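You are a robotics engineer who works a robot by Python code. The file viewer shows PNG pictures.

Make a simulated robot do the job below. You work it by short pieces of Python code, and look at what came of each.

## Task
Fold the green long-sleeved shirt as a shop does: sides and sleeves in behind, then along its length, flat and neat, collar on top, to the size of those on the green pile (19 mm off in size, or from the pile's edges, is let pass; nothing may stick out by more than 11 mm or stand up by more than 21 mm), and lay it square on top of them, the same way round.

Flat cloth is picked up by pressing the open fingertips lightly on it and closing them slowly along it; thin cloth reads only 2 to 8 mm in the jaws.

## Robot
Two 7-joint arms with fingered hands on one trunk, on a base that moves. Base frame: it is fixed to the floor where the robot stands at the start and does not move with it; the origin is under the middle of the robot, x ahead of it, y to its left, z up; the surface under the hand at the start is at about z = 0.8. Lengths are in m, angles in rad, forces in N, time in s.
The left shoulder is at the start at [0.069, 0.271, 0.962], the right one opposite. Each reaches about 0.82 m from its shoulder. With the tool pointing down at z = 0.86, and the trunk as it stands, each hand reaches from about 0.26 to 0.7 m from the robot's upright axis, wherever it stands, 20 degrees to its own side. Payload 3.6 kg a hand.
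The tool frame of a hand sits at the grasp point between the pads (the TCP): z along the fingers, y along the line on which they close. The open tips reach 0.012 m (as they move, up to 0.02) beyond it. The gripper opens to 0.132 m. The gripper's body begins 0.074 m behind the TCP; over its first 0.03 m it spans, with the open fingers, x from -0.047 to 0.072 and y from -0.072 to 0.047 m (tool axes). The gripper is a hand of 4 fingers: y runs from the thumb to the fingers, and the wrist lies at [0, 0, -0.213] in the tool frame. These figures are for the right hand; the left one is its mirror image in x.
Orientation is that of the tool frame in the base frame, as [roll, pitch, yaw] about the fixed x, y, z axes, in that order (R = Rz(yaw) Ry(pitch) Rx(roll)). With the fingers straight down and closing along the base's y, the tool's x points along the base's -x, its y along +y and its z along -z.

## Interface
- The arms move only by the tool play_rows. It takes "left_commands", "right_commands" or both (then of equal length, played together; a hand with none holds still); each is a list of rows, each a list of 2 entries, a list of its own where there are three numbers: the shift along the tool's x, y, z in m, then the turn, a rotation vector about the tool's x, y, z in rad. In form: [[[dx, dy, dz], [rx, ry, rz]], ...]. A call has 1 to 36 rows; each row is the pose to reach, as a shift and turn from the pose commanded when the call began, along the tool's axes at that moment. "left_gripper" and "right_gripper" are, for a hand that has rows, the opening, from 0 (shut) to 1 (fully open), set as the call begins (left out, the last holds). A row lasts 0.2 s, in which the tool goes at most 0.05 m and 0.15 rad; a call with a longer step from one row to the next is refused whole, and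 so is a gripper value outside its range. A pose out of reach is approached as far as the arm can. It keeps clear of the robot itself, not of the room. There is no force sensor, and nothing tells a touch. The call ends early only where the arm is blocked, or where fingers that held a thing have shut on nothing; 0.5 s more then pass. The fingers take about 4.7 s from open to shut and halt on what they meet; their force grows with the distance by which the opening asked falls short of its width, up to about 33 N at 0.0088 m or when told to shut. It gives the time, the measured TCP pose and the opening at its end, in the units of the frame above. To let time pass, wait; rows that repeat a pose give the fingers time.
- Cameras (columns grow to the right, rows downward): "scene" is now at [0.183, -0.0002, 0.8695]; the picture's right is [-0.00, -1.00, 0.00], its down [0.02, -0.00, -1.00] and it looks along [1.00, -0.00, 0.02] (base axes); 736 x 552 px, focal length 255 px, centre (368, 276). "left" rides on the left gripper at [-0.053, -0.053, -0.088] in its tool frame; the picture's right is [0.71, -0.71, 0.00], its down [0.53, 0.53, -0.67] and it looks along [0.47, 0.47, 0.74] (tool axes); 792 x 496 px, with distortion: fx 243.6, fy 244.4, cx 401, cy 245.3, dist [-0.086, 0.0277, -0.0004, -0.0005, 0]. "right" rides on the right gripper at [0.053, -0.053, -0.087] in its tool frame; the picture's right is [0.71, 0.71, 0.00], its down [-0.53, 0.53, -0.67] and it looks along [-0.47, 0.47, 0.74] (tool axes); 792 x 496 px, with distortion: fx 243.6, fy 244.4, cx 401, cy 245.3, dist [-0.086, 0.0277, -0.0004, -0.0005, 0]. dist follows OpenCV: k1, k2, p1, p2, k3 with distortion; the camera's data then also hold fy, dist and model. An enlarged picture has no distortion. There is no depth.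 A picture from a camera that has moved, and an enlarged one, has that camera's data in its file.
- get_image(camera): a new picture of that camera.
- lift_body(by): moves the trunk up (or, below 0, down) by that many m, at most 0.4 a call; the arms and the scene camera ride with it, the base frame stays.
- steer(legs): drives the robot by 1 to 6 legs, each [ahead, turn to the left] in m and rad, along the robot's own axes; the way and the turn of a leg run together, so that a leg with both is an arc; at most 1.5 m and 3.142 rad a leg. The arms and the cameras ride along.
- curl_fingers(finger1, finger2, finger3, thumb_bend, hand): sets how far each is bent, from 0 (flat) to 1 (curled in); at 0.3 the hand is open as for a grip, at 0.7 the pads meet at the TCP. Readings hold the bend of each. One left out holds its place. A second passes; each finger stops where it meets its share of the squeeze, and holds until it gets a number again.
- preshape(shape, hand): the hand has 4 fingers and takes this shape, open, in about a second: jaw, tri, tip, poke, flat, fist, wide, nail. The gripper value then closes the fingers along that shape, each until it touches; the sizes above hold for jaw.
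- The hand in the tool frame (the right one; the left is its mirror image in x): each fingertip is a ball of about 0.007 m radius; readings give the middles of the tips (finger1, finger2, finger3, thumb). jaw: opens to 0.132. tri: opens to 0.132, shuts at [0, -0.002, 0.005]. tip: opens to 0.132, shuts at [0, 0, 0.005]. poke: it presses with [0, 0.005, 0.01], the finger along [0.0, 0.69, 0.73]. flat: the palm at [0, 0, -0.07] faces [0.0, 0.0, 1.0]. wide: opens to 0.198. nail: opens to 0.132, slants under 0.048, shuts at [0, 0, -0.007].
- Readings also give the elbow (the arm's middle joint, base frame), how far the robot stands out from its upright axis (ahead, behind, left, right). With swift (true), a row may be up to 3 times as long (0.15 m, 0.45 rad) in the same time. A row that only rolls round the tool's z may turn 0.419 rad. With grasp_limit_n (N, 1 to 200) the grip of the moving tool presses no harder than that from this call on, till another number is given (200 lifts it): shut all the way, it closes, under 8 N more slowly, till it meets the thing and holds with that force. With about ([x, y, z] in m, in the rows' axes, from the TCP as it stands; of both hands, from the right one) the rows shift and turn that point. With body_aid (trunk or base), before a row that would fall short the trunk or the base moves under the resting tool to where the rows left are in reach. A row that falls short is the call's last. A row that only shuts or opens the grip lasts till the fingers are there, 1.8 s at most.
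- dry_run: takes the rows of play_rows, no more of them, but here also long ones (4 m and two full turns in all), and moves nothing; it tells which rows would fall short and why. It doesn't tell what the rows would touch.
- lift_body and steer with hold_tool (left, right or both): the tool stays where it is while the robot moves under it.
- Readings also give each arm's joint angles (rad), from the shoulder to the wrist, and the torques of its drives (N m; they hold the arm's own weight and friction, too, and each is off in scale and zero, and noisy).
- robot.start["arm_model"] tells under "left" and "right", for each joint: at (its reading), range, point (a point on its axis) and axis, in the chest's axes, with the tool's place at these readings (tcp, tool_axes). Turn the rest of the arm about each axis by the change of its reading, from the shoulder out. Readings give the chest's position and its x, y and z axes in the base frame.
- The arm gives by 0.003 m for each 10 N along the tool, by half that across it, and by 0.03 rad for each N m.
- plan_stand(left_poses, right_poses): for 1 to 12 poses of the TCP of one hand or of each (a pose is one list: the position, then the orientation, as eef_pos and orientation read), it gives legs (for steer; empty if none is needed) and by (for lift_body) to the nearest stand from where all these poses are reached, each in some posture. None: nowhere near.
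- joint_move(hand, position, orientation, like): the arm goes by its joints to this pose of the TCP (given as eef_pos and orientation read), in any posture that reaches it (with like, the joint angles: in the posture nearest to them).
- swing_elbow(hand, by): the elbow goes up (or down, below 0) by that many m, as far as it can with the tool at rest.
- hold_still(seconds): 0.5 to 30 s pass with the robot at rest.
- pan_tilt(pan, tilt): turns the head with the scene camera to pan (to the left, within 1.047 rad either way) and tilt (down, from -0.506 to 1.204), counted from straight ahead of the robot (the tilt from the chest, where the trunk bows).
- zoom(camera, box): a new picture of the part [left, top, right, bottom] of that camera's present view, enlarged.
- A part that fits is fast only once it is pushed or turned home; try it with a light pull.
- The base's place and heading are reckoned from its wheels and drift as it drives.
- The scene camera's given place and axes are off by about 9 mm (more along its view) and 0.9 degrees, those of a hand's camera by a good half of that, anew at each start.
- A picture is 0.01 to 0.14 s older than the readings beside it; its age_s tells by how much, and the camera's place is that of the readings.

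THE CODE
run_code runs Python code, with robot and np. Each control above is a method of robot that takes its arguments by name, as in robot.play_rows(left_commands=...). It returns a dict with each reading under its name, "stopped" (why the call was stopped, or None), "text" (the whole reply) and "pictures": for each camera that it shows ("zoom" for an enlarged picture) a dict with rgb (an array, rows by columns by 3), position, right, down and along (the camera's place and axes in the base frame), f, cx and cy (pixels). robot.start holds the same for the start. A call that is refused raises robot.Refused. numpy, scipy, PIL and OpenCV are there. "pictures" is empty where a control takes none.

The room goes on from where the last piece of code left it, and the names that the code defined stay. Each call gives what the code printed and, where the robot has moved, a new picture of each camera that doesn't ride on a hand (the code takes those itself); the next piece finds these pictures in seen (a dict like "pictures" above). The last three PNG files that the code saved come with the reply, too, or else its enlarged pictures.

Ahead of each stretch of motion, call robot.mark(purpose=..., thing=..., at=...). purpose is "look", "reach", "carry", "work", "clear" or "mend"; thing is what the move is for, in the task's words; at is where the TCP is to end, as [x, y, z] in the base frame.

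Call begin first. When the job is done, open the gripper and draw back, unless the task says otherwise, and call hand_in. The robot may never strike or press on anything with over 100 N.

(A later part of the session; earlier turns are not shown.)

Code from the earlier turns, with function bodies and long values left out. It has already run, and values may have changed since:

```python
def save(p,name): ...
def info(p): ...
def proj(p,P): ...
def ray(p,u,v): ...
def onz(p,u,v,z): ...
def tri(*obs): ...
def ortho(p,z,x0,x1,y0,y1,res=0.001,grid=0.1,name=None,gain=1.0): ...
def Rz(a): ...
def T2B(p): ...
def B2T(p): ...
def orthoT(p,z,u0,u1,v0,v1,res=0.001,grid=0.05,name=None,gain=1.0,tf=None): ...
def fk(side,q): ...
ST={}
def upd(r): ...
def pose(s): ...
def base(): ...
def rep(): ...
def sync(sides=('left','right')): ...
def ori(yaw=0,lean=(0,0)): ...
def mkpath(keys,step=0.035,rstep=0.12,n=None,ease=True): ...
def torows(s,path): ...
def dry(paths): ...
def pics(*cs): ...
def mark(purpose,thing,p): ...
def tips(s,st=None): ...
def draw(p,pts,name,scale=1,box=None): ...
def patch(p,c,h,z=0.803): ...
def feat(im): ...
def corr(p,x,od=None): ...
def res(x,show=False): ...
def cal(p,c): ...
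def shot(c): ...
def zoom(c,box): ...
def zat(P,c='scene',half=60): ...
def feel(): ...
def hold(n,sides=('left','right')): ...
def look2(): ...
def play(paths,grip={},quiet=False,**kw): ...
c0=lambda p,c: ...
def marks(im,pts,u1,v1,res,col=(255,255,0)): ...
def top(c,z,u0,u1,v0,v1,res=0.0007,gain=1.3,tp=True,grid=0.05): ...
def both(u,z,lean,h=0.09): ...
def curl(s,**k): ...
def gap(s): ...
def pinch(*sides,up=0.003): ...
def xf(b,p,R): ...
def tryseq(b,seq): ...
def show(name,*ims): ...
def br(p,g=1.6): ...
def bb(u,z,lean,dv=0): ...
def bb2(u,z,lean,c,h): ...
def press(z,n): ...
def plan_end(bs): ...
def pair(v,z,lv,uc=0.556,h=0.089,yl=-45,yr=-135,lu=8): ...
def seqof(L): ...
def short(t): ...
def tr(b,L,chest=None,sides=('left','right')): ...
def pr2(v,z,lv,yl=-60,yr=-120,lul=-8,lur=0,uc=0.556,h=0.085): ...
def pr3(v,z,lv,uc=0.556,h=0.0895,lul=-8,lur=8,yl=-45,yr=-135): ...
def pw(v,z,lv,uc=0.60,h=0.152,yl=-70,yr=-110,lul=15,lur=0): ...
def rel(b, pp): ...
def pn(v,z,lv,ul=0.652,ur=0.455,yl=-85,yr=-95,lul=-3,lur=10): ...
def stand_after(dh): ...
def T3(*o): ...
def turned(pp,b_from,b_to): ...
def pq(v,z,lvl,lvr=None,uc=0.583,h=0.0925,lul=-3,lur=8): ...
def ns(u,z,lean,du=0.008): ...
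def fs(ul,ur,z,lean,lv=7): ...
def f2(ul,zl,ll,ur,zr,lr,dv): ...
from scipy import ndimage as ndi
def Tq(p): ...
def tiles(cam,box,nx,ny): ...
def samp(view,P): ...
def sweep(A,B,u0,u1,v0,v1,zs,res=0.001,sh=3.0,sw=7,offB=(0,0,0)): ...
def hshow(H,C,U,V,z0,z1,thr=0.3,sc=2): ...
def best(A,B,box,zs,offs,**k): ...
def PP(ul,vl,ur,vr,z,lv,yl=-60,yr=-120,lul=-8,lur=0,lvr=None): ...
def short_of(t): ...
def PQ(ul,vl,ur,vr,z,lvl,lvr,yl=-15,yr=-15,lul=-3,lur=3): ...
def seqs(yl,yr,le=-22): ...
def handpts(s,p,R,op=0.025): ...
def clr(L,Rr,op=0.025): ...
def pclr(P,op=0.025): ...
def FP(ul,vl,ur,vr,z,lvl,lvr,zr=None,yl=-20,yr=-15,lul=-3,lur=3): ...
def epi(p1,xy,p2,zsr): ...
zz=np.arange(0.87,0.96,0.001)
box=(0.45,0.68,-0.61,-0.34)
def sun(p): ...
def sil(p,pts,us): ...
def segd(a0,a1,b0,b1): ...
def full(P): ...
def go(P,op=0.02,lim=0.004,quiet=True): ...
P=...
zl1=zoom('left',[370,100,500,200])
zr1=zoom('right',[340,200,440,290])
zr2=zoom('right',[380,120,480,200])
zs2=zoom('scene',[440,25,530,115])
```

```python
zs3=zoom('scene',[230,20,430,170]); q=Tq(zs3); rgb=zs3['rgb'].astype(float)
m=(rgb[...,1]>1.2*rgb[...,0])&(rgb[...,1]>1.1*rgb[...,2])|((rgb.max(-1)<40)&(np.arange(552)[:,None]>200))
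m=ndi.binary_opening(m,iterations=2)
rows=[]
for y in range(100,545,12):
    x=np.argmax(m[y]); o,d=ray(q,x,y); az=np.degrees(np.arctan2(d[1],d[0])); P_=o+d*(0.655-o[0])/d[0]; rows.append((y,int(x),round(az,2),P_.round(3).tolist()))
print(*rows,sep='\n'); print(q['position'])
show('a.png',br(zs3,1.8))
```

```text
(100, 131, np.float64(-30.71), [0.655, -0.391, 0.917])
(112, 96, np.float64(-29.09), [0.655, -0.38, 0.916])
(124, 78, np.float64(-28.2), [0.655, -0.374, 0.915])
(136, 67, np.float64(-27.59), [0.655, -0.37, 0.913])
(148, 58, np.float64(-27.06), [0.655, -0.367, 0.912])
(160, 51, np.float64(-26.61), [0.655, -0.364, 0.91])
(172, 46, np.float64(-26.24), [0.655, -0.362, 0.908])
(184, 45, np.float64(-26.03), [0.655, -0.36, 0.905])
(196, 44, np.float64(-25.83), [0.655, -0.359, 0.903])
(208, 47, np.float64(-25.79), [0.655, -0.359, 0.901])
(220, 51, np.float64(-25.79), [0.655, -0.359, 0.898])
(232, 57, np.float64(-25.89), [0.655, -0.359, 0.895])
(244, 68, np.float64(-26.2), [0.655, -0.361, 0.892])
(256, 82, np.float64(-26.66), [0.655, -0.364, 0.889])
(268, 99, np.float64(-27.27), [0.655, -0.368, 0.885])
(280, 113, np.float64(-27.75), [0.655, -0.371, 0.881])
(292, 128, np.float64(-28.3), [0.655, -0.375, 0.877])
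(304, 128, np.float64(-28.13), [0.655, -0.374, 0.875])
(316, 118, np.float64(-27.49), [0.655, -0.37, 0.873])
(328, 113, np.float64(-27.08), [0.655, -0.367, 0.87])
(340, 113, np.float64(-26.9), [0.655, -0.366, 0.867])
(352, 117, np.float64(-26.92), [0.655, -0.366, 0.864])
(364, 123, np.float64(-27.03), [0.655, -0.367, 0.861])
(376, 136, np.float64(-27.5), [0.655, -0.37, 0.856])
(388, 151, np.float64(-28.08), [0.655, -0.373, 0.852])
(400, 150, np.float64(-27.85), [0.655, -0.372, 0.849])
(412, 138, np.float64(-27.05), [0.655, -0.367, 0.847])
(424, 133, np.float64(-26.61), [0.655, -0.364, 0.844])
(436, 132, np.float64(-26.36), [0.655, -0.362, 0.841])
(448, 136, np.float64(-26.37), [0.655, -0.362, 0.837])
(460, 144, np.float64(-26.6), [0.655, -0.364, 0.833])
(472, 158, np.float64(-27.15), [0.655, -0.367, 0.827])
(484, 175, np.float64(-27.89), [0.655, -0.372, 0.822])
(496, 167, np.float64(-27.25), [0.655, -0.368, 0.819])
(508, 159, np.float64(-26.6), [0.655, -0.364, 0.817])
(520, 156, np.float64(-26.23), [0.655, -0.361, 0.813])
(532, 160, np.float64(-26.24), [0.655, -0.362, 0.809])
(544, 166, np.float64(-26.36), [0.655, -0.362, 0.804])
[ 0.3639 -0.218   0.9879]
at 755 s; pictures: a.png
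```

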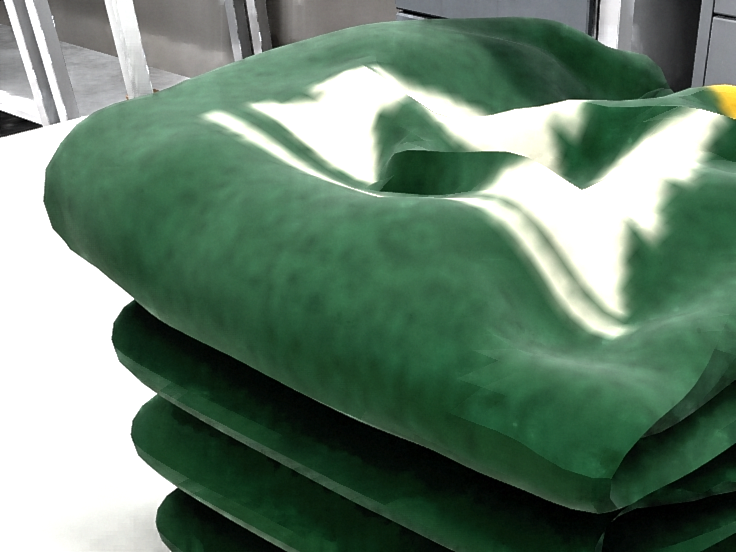

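```python
mark('clear','left hand off the pile',[0.745,-0.30,1.0])
ok=go(mkpath({'left':[([0.69,-0.47,0.99],ori(-18,(-3,-10))),([0.745,-0.30,1.0],ori(-10,(0,0)))]},step=0.035))
if ok:
    pl=shot('left'); F0=pl
    mark('work','green shirt: far neck tip back',[0.598,-0.586,0.90])
    curl('right',thumb_bend=0.68,finger2=0.68)
    Rr=ori(-18,(3,0))
    ok=go(mkpath({'right':[([0.58,-0.60,0.945],Rr),([0.592,-0.606,0.902],Rr)]},step=0.025))
    prr=shot('right')
    show('a.png',br(pl,1.6),br(zoom('right',[280,130,560,330]),2.0))
    show('b.png',top(pl,0.90,0.44,0.72,-0.50,-0.30,res=0.0004,gain=2.0),top(prr,0.89,0.50,0.72,-0.63,-0.50,res=0.0003,gain=2.0))
```

```text
clear (0.038, 0, 2)
 curl right [[9.8, 5.5], [-9.9, 5.2]] [0.0, 0.68, 0.0, 0.68] 
clear (0.232, 4, 2)
at 760 s; pictures: scene, a.png, b.png
```

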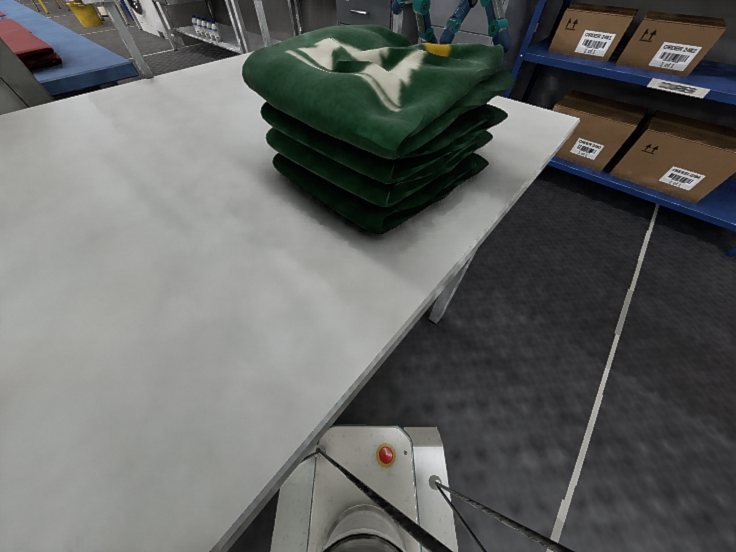

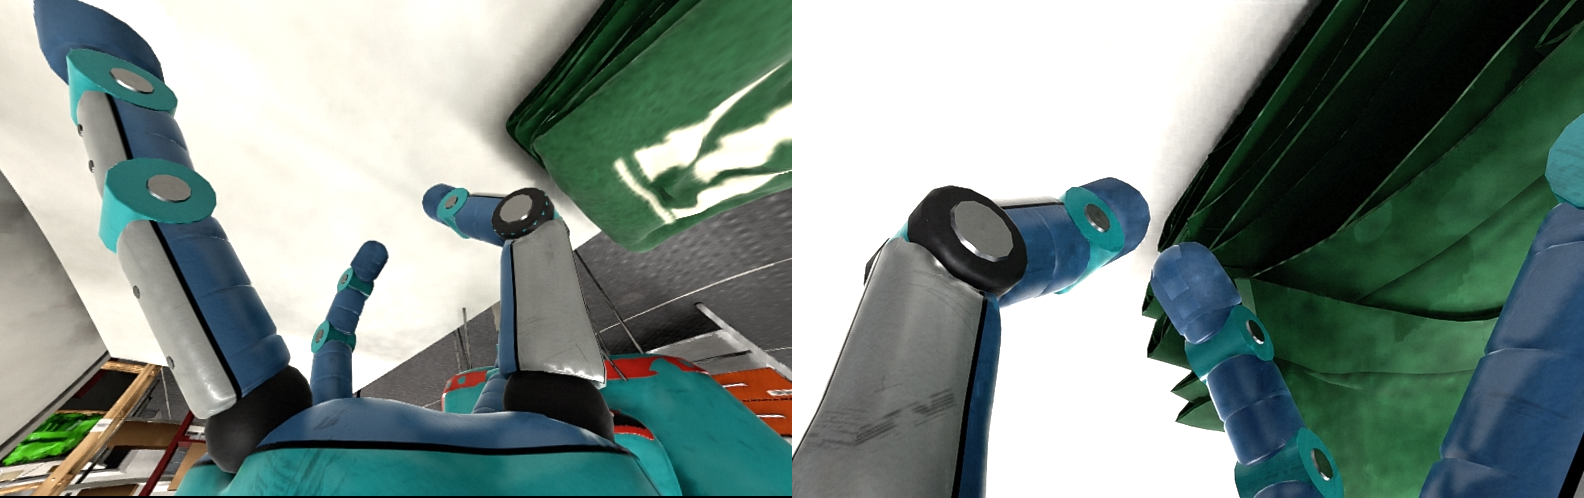

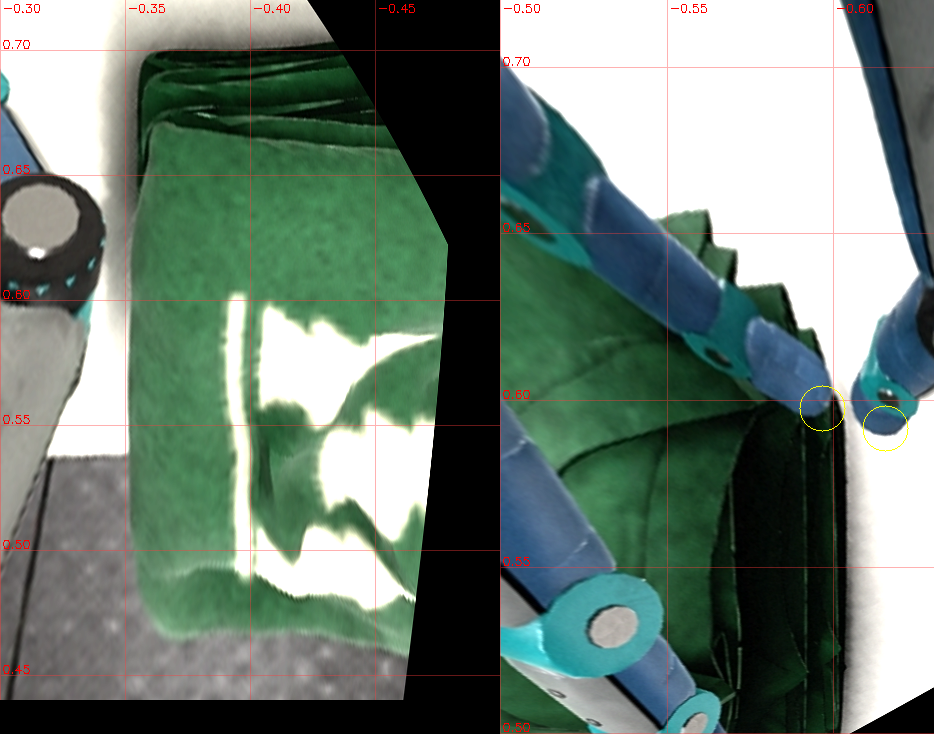

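```python
ok=go(mkpath({'right':[([0.594,-0.595,0.899],Rr),([0.597,-0.584,0.900],Rr)]},step=0.005)); feel()
a1=zoom('right',[280,130,560,330])
ok=ok and go(mkpath({'right':[([0.594,-0.596,0.912],Rr),([0.575,-0.575,0.965],Rr)]},step=0.02))
prr=shot('right')
show('a.png',br(a1,2.0),br(zoom('right',[300,100,580,300]),2.0))
show('b.png',top(prr,0.89,0.45,0.70,-0.62,-0.47,res=0.0003,gain=2.0))
```

```text
clear (0.215, 4, 6)
  left cmd [ 0.745 -0.3    1.   ] err [-0.1 -0.2  0.6] tips [[21.1, 5.1], [-21.6, 4.6]] w 0.0871 tq [13.37, 3.36, 5.93, -1.33]
  right cmd [ 0.597 -0.584  0.9  ] err [ 2.5 -0.   0.9] tips [[10.4, 4.1], [-9.9, 5.2]] w 0.0858 tq [21.83, 3.82, 3.15, -0.1]
clear (0.212, 4, 2)
at 764 s; pictures: scene, a.png, b.png
```

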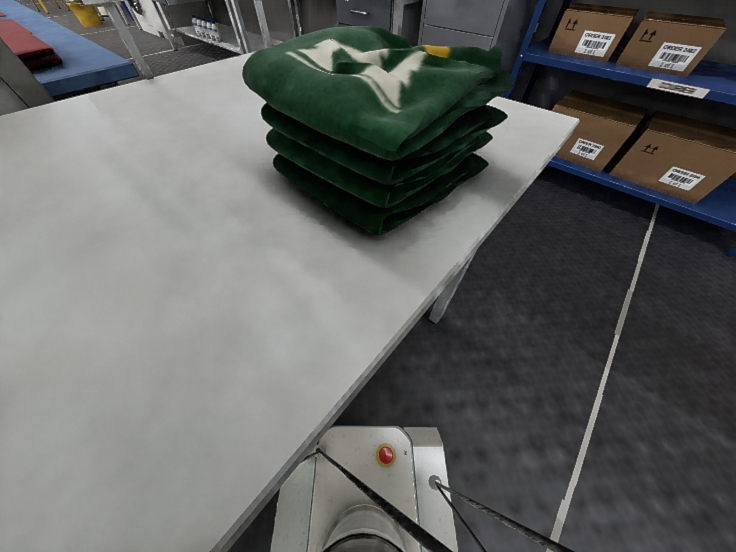

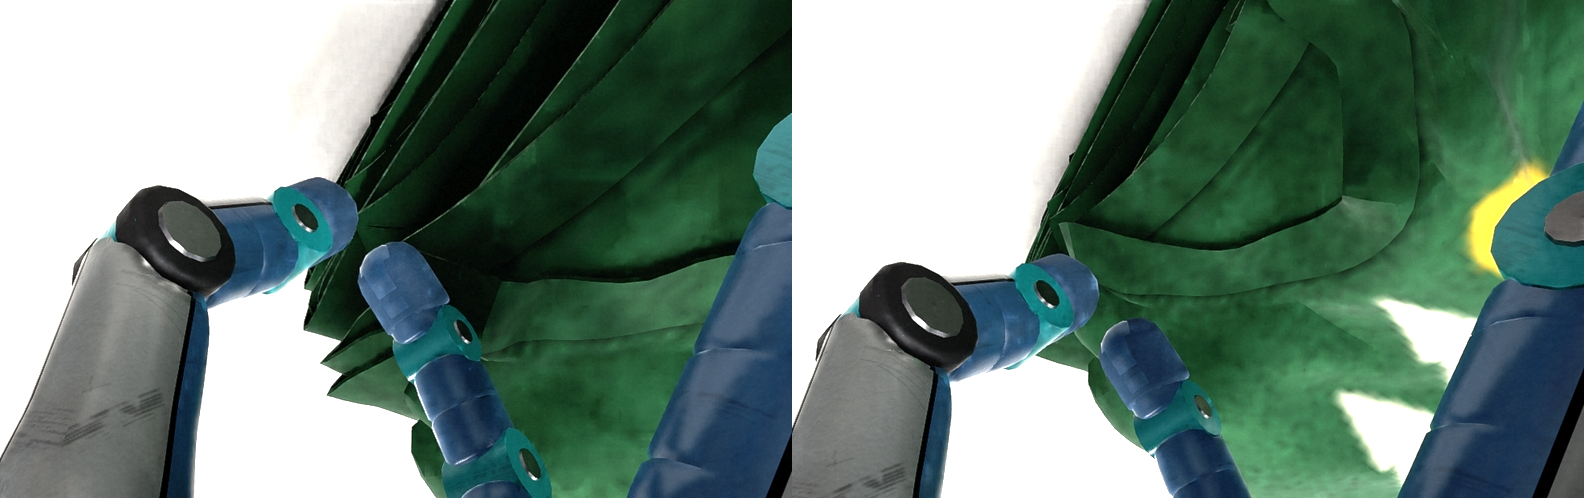

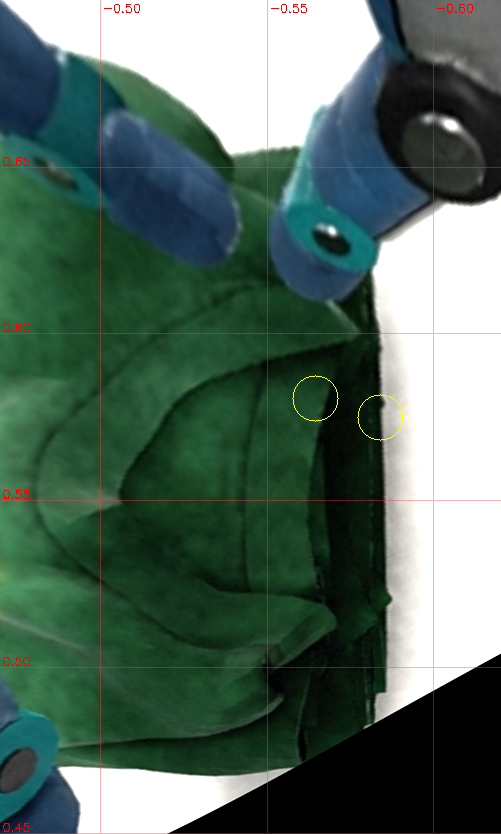

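```python
VA=tiles('right',[380,60,760,380],3,2)
mark('work','green shirt: press the packet flat',[0.582,-0.445,0.915])
ok=go(mkpath({'right':[([0.565,-0.535,0.985],ori(-8,(2,0)))]},step=0.025))
VB=tiles('right',[330,20,760,360],3,2); prr=shot('right'); VL2=tiles('left',[490,0,792,260],2,2)
H,C,U,V=sweep(VA,VB,*box,zz,sw=5)
show('a.png',hshow(H,C,U,V,0.88,0.94,0.4,sc=3),top(prr,0.915,0.45,0.68,-0.61,-0.34,res=0.001/3,gain=1.5))
```

```text
clear (0.192, 4, 2)
at 765 s; pictures: scene, a.png
```

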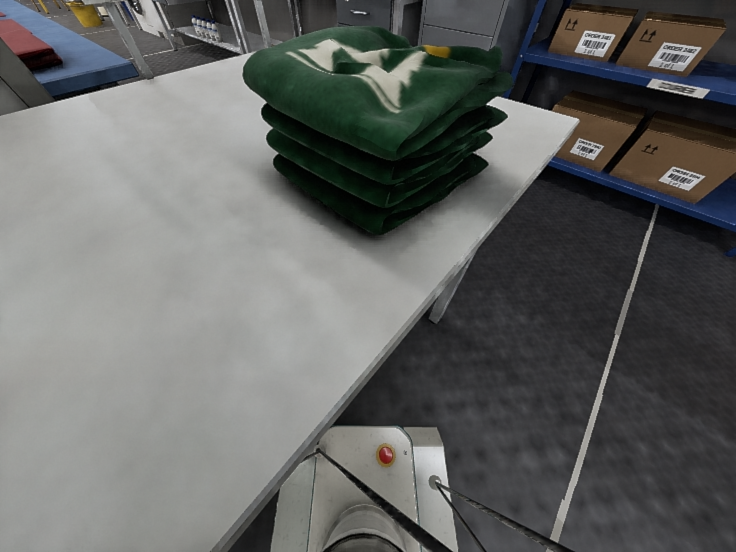

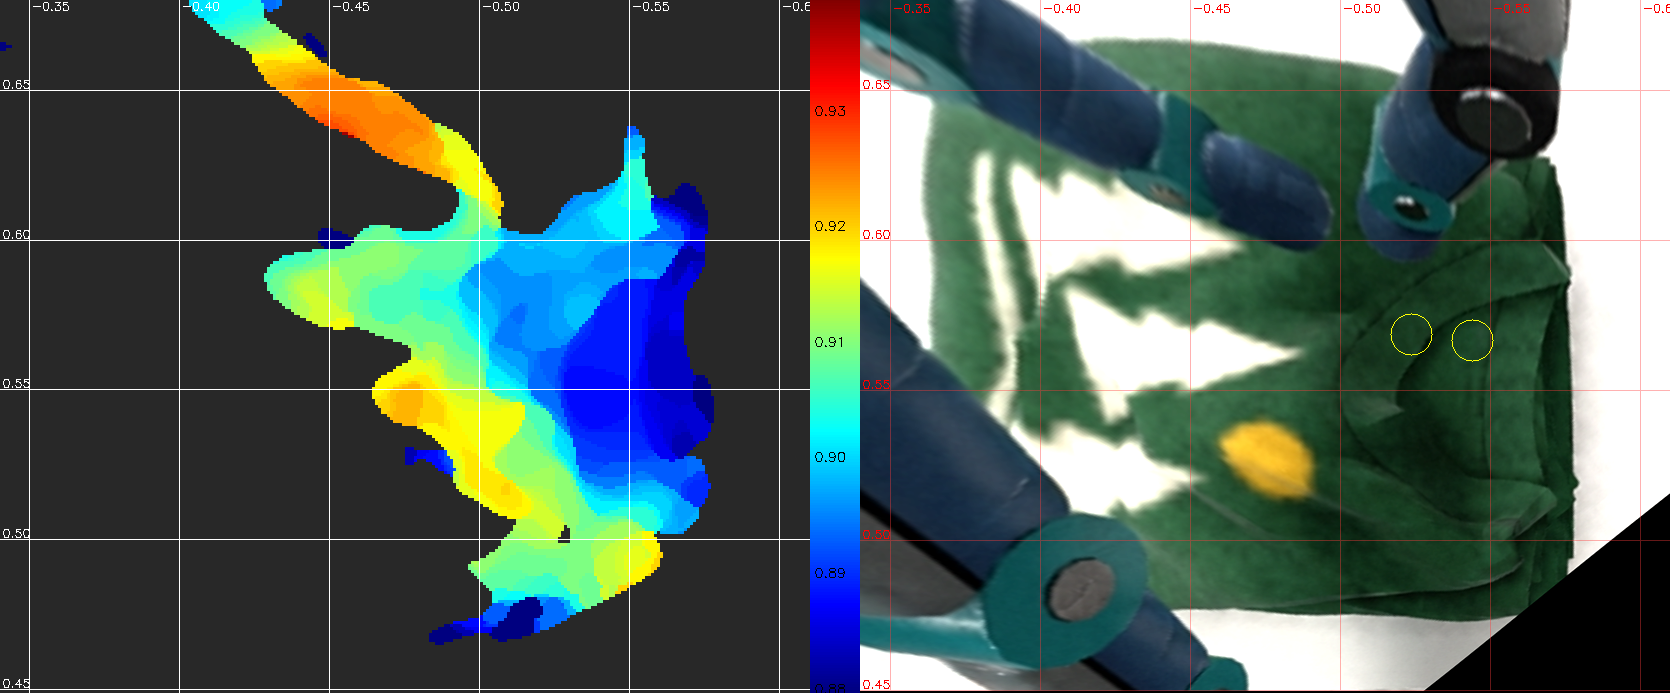

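```python
def silh(name=None):
    z=zoom('scene',[235,5,525,200]); rgb=z['rgb'].astype(float); q=Tq(z)
    m=((rgb[...,1]>1.25*rgb[...,0])&(rgb[...,1]>1.12*rgb[...,2])); m=ndi.binary_opening(m,iterations=1); out=[]
    for x in range(60,420,40):
        y=np.argmax(m[:,x]); o,d=ray(q,x,y); P_=o+d*(0.638-o[0])/d[0]; out.append((round(P_[1],3),round(P_[2],4)))
    print('far ridge (v,z):',[(float(a),float(b)) for a,b in out]); return z
s0=silh()
curl('right',finger1=0.42,finger3=0.42,finger2=0.36,thumb_bend=0.45)
Rr=ori(12,(0,0))
ok=go(mkpath({'right':[([0.587,-0.447,0.965],Rr),([0.587,-0.447,0.914],Rr)]},step=0.022)); feel(); print(ST['right_fingertips'])
s1=zoom('scene',[235,5,525,200])
ok=ok and go(mkpath({'right':[([0.587,-0.447,0.95],Rr),([0.60,-0.46,0.985],Rr)]},step=0.022))
s2=silh()
show('a.png',br(s1,1.6),br(s2,1.6))
```

```text
far ridge (v,z): [(-0.373, 0.9208), (-0.39, 0.9213), (-0.409, 0.9227), (-0.428, 0.9238), (-0.449, 0.9242), (-0.471, 0.9235), (-0.495, 0.9214), (-0.521, 0.9187), (-0.55, 0.9127)]
 curl right [[57.8, 6.7], [-47.9, 5.2]] [0.34, 0.39, 0.38, 0.42] 
clear (0.087, 4, 1)
  left cmd [ 0.745 -0.3    1.   ] err [-0.1 -0.   0.8] tips [[21.1, 5.1], [-21.6, 4.6]] w 0.0871 tq [13.09, 3.47, 5.86, -1.48]
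  right cmd [ 0.587 -0.447  0.914] err [-0.9  0.5 -0.3] tips [[62.7, 4.8], [-47.9, 5.2]] w 0.0564 tq [16.99, 3.38, 3.28, -0.05]
[[0.053, 0.0, 0.0042], [-0.0006, 0.0627, 0.0048], [-0.0533, -0.0003, 0.0052], [0.0004, -0.0479, 0.0052]]
clear (0.082, 4, 1)
far ridge (v,z): [(-0.372, 0.9206), (-0.389, 0.9205), (-0.408, 0.9222), (-0.428, 0.9222), (-0.449, 0.9228), (-0.471, 0.9219), (-0.495, 0.9204), (-0.521, 0.918), (-0.55, 0.9118)]
at 769 s; pictures: scene, a.png
```

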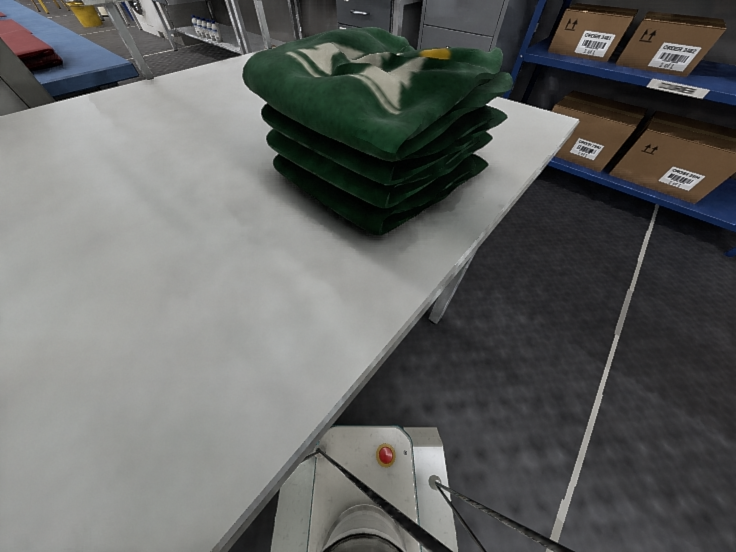

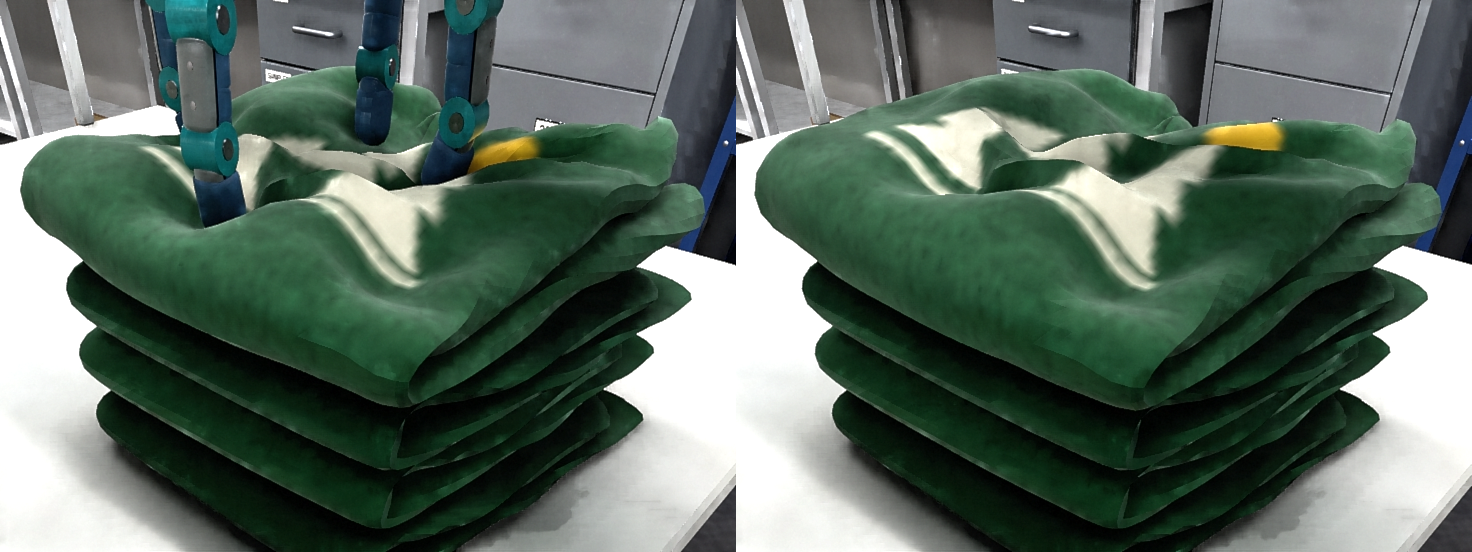

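```python
rep()
ps=shot('scene'); pr=shot('right'); pl=shot('left')
from PIL import Image
Image.fromarray(ps['rgb']).save('/tmp/a_scene.png')
Image.fromarray(pr['rgb']).save('/tmp/a_right.png')
Image.fromarray(pl['rgb']).save('/tmp/a_left.png')
```

```text
t 769.4 stopped None base [ 0.2553 -0.0953 -0.8296] chest z 1.1425
  left [ 0.7449 -0.3002  1.0006] z [ 0. -0. -1.] y [ 0.18  0.98 -0.  ] w 0.0871 q [1.751, 1.031, -1.578, 1.693, -1.285, 1.401, 0.049]
  right [ 0.6009 -0.4582  0.9838] z [-0.02 -0.01 -1.  ] y [-0.23  0.97 -0.01] w 0.0564 q [1.616, 0.269, -1.145, 1.101, 1.511, -1.707, -1.492]
at 769 s; pictures: a_scene.png, a_right.png, a_left.png
```

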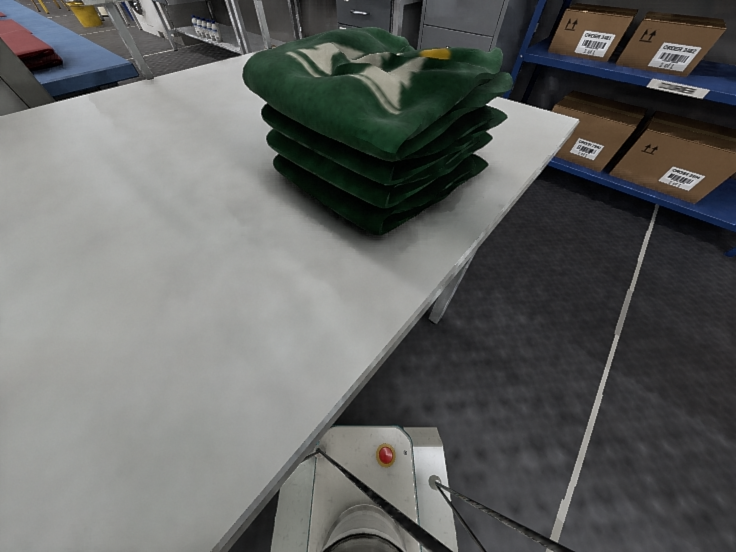

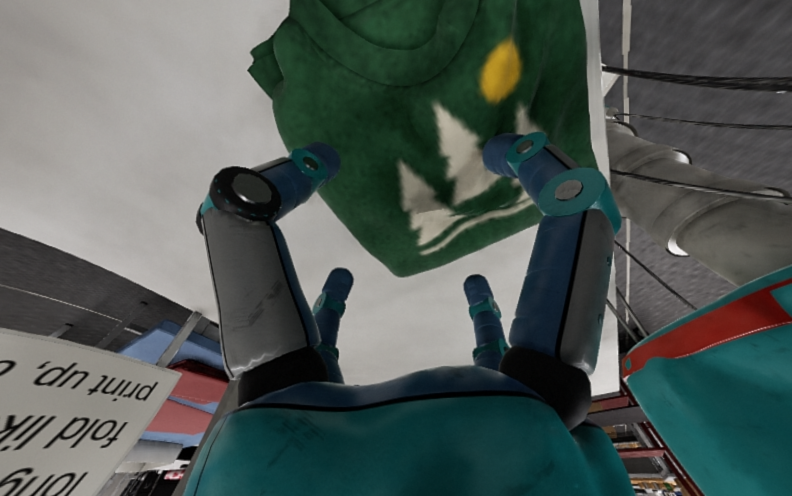

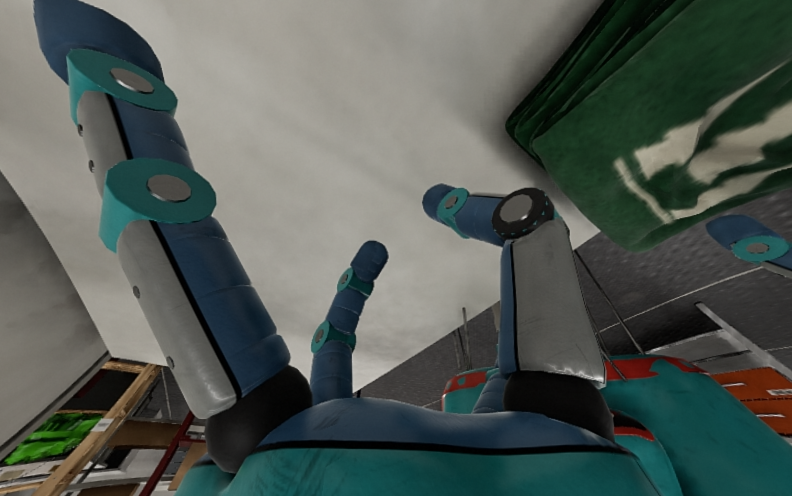

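```python
z1=zoom('scene',[235,5,525,240]); show('/tmp/b1.png',br(z1,1.8))
z2=zoom('scene',[390,20,530,125]); show('/tmp/b2.png',br(z2,2.0))
z3=zoom('right',[230,0,630,290]); show('/tmp/b3.png',br(z3,1.6))
silh()
print(Tq(z1)['position'] if isinstance(Tq(z1),dict) else Tq(z1))
print(B2T(pr['position']))
```

```text
far ridge (v,z): [(-0.372, 0.9206), (-0.389, 0.9205), (-0.408, 0.9219), (-0.428, 0.9222), (-0.449, 0.9228), (-0.471, 0.9225), (-0.495, 0.9204), (-0.521, 0.918), (-0.55, 0.9118)]
[ 0.3638 -0.2178  0.9895]
[ 0.5672 -0.5207  1.0767]
at 769 s; pictures: b1.png, b2.png, b3.png
```

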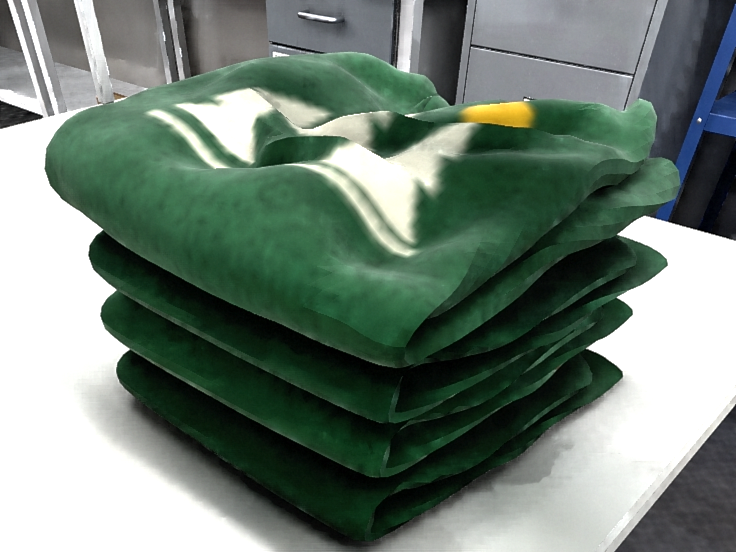

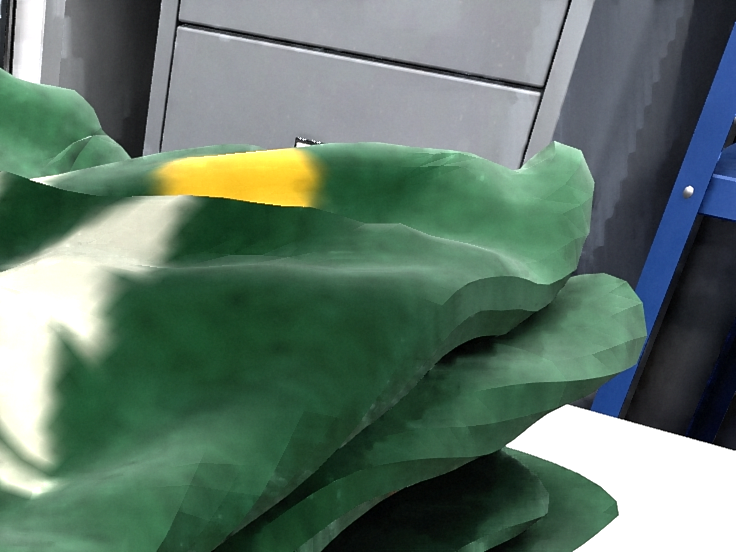

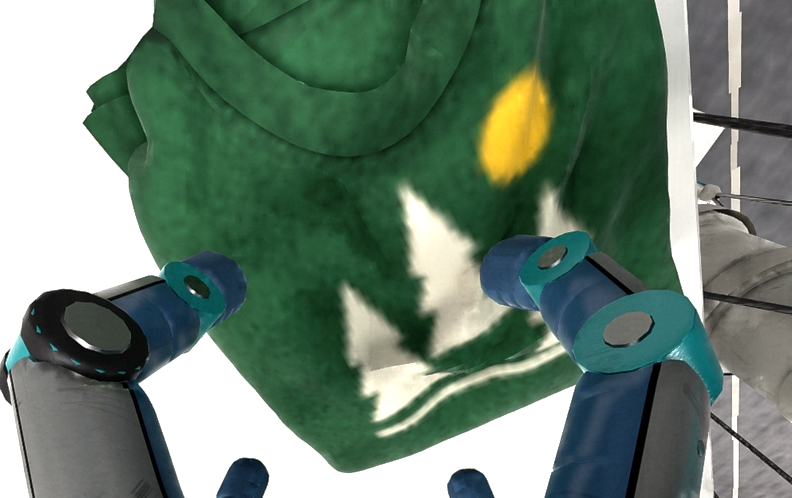

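```python
sync()
Rg=ori(45,(-10,10))
print(Rg.round(2))
mark('reach','shirt far shoulder',[0.632,-0.535,0.913])
P=mkpath({'right':[([0.636,-0.545,0.975],Rg)]},step=0.02)
ok=go(P); rep()
pr1=shot('right'); show('/tmp/c1.png',br(pr1,1.5))
show('/tmp/c2.png',top(pr1,0.90,0.42,0.72,-0.62,-0.32,0.0005,gain=1.6))
print(B2T(pr1['position']))
```

```text
[[-0.71 -0.69 -0.17]
 [-0.71  0.69  0.17]
 [-0.    0.24 -0.97]]
NOT PLAYED (0.082, 4, 1) right hand would fall short: row 4, 5, 6, 7 (row 4: the arm would meet the robot's body; short by 0.003 m and 0.017 rad; no clear posture reaches the last pose from here; it does with the base 0.1 m ahead and 0.0 to the left; it does with the tool turned by [-0.279, -0.436, 0.0] rad about the base a
t 769.4 stopped None base [ 0.2553 -0.0953 -0.8296] chest z 1.1425
  left [ 0.7449 -0.3002  1.0006] z [ 0. -0. -1.] y [ 0.18  0.98 -0.  ] w 0.0871 q [1.751, 1.031, -1.578, 1.693, -1.285, 1.401, 0.049]
  right [ 0.6009 -0.4582  0.9838] z [-0.02 -0.01 -1.  ] y [-0.23  0.97 -0.01] w 0.0564 q [1.616, 0.269, -1.145, 1.101, 1.511, -1.707, -1.492]
[ 0.5672 -0.5207  1.0767]
at 769 s; pictures: scene, c1.png, c2.png
```

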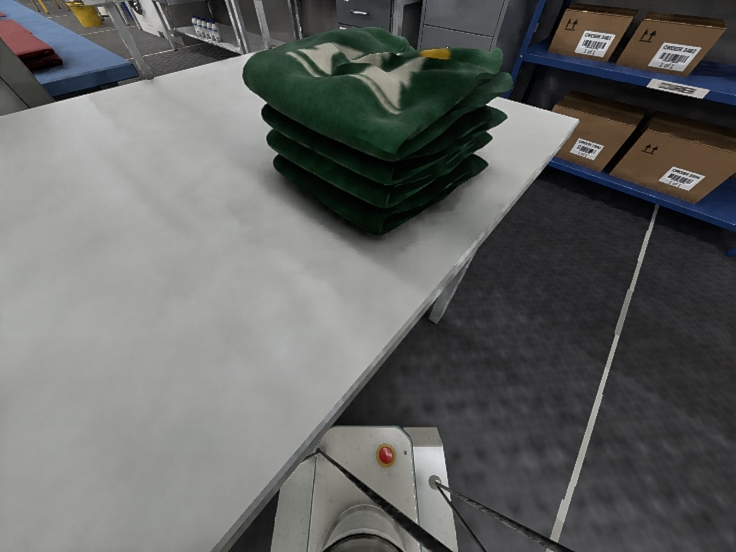

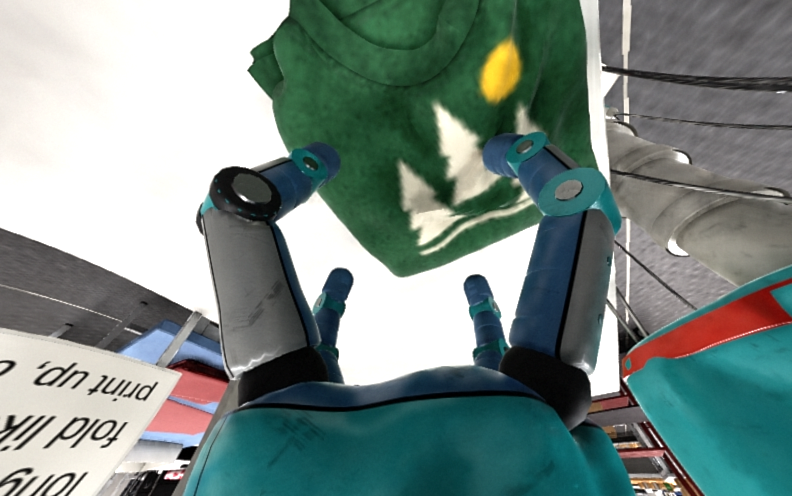

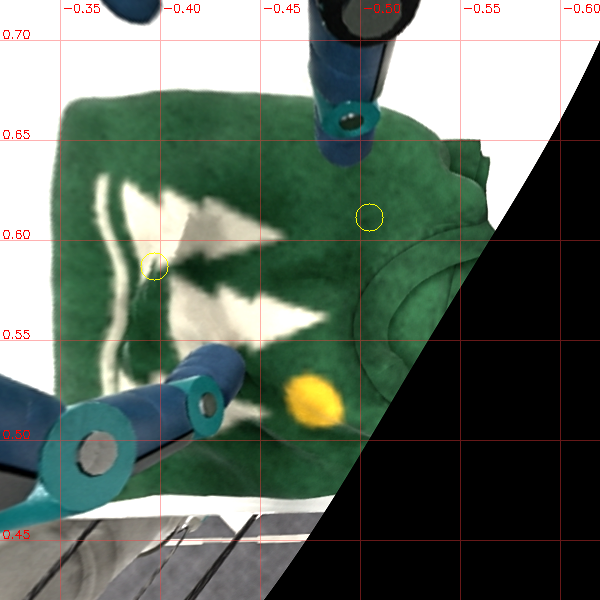

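```python
def tst(keys,step=0.03):
    P=mkpath(keys,step=step)
    r=robot.dry_run(**{s+'_commands':torows(s,p[:36]) for s,p in P.items()})
    return 'OK' if 'every row' in r['text'] else r['text'][:130]
for yaw in (-10,0,12,20,30,45):
    for lean in ((0,0),(-5,5),(-10,10),(0,12),(5,10),(10,0)):
        R_=ori(yaw,lean)
        print(yaw,lean,tst({'right':[([0.636,-0.55,0.975],R_),([0.632,-0.535,0.913],R_),([0.63,-0.525,0.945],R_)]}))
```

```text
-10 (0, 0) OK
-10 (-5, 5) right hand would fall short: row 3, 4, 5, 6, 7, 8, 9 (row 3: the arm is stretched; short by 0.007 m and 0.035 rad; no clear postur
-10 (-10, 10) right hand would fall short: row 3, 4, 5, 6, 7, 8, 9 (row 3: the arm would meet the robot's body; short by 0.018 m and 0.087 rad; 
-10 (0, 12) right hand would fall short: row 4, 5, 6, 7 (row 4: the arm is stretched; short by 0.015 m and 0.105 rad; another posture of the a
-10 (5, 10) OK
-10 (10, 0) OK
0 (0, 0) OK
0 (-5, 5) right hand would fall short: row 3, 4, 5, 6, 7, 8, 9 (row 3: the arm is stretched; short by 0.008 m and 0.017 rad; no clear postur
0 (-10, 10) right hand would fall short: row 3, 4, 5, 6, 7, 8, 9 (row 3: the arm is stretched; short by 0.021 m and 0.07 rad; no clear posture
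0 (0, 12) right hand would fall short: row 4, 5, 6, 7 (row 4: the arm is stretched; short by 0.015 m and 0.087 rad; another posture of the a
0 (5, 10) OK
0 (10, 0) OK
12 (0, 0) OK
12 (-5, 5) right hand would fall short: row 3, 4, 5, 6, 7, 8, 9 (row 3: the arm is stretched; short by 0.008 m and 0.017 rad; no clear postur
12 (-10, 10) right hand would fall short: row 3, 4, 5, 6, 7, 8, 9 (row 3: the arm would meet the robot's body; short by 0.021 m and 0.052 rad; 
12 (0, 12) right hand would fall short: row 4, 5, 6, 7 (row 4: the arm is stretched; short by 0.014 m and 0.052 rad; another posture of the a
12 (5, 10) OK
12 (10, 0) OK
20 (0, 0) OK
20 (-5, 5) right hand would fall short: row 3, 4, 5, 6, 7, 8, 9 (row 3: the arm is stretched; short by 0.007 m and 0.017 rad; no clear postur
20 (-10, 10) right hand would fall short: row 3, 4, 5, 6, 7, 8, 9 (row 3: the arm would meet the robot's body; short by 0.02 m and 0.052 rad; n
20 (0, 12) right hand would fall short: row 4, 5, 6, 7 (row 4: the arm is stretched; short by 0.014 m and 0.07 rad; another posture of the ar
20 (5, 10) OK
20 (10, 0) OK
30 (0, 0) OK
30 (-5, 5) right hand would fall short: row 3, 4, 5, 6, 7, 8, 9 (row 3: the arm is stretched; short by 0.007 m and 0.017 rad; no clear postur
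30 (-10, 10) right hand would fall short: row 3, 4, 5, 6, 7, 8, 9 (row 3: the arm is stretched; short by 0.019 m and 0.07 rad; no clear posture
30 (0, 12) right hand would fall short: row 4, 5, 6, 7 (row 4: the arm is stretched; short by 0.013 m and 0.087 rad; another posture of the a
30 (5, 10) OK
30 (10, 0) OK
45 (0, 0) OK
45 (-5, 5) right hand would fall short: row 4, 5, 6, 7, 8, 9, 10 (row 4: the arm is stretched; short by 0.009 m and 0.052 rad; no clear postu
45 (-10, 10) right hand would fall short: row 3, 4, 5, 6, 7, 8, 9, 10 (row 3: the arm is stretched; short by 0.005 m and 0.017 rad; no clear po
45 (0, 12) right hand would fall short: row 5, 6, 7, 8 (row 5: the arm is stretched; short by 0.01 m and 0.105 rad; another posture of the ar
45 (5, 10) OK
45 (10, 0) OK
at 769 s; pictures: scene
```

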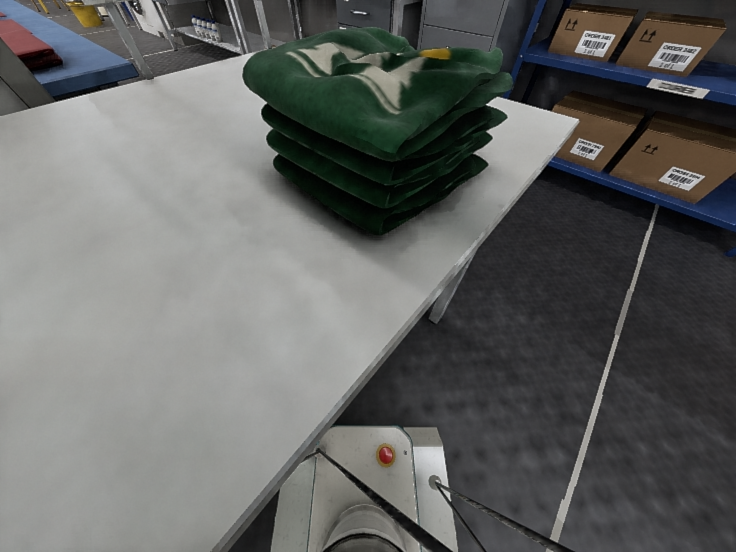

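```python
Rg=ori(35,(0,0))
mark('reach','shirt far shoulder',[0.632,-0.535,0.913])
P=mkpath({'right':[([0.625,-0.535,0.975],Rg)]},step=0.02)
ok=go(P); rep()
pr1=shot('right'); show('/tmp/c1.png',br(pr1,1.5))
show('/tmp/c2.png',top(pr1,0.90,0.42,0.72,-0.62,-0.32,0.0005,gain=1.6))
print(B2T(pr1['position']))
z4=zoom('right',[220,0,660,230]); show('/tmp/c3.png',br(z4,1.6))
```

```text
clear (0.083, 4, 1)
t 771.0 stopped None base [ 0.2553 -0.0953 -0.8296] chest z 1.1425
  left [ 0.7449 -0.3002  1.0007] z [ 0. -0. -1.] y [ 0.18  0.98 -0.  ] w 0.0871 q [1.751, 1.031, -1.578, 1.695, -1.285, 1.401, 0.049]
  right [ 0.6251 -0.5356  0.9747] z [-0. -0. -1.] y [-0.58  0.82 -0.  ] w 0.0564 q [1.644, 0.194, -1.152, 0.674, 1.482, -1.651, -2.222]
[ 0.6161 -0.6083  1.0664]
at 771 s; pictures: scene, c1.png, c2.png, c3.png
```

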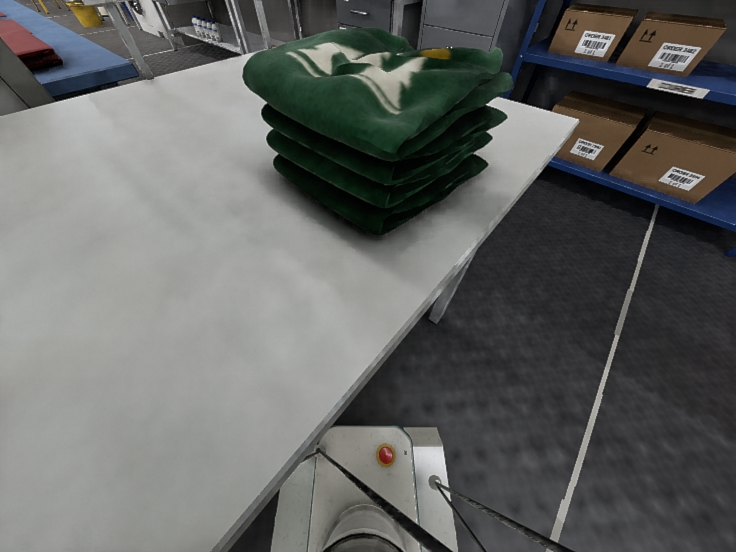

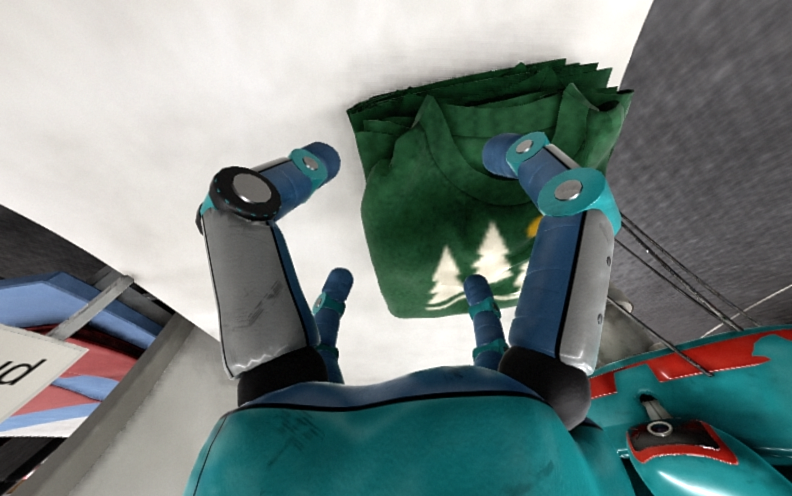

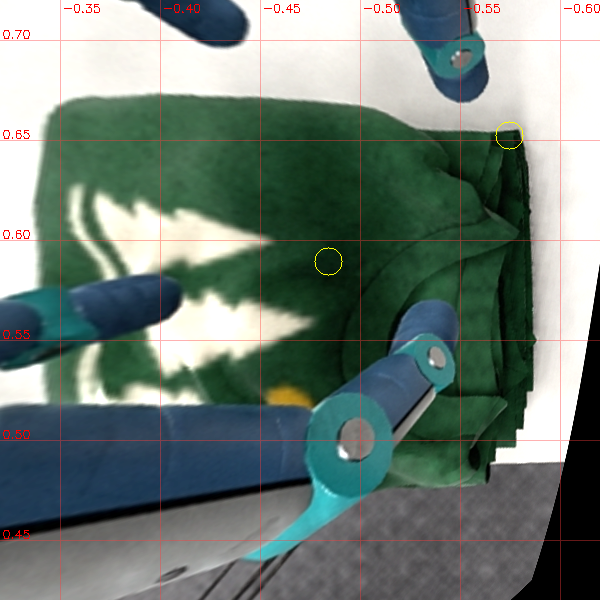

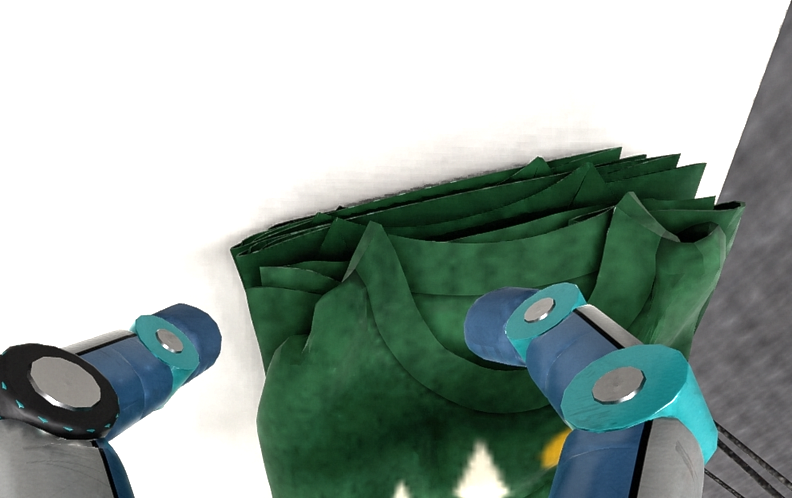

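```python
z5=zoom('right',[335,70,495,170]); show('/tmp/d1.png',br(z5,2.2))
z6=zoom('right',[490,40,650,140]); show('/tmp/d2.png',br(z6,2.2))
show('/tmp/d3.png',top(z4,0.893,0.44,0.69,-0.61,-0.50,0.00025,gain=2.2,grid=0.01,tp=False))
```

```text
at 771 s; pictures: d1.png, d2.png, d3.png
```

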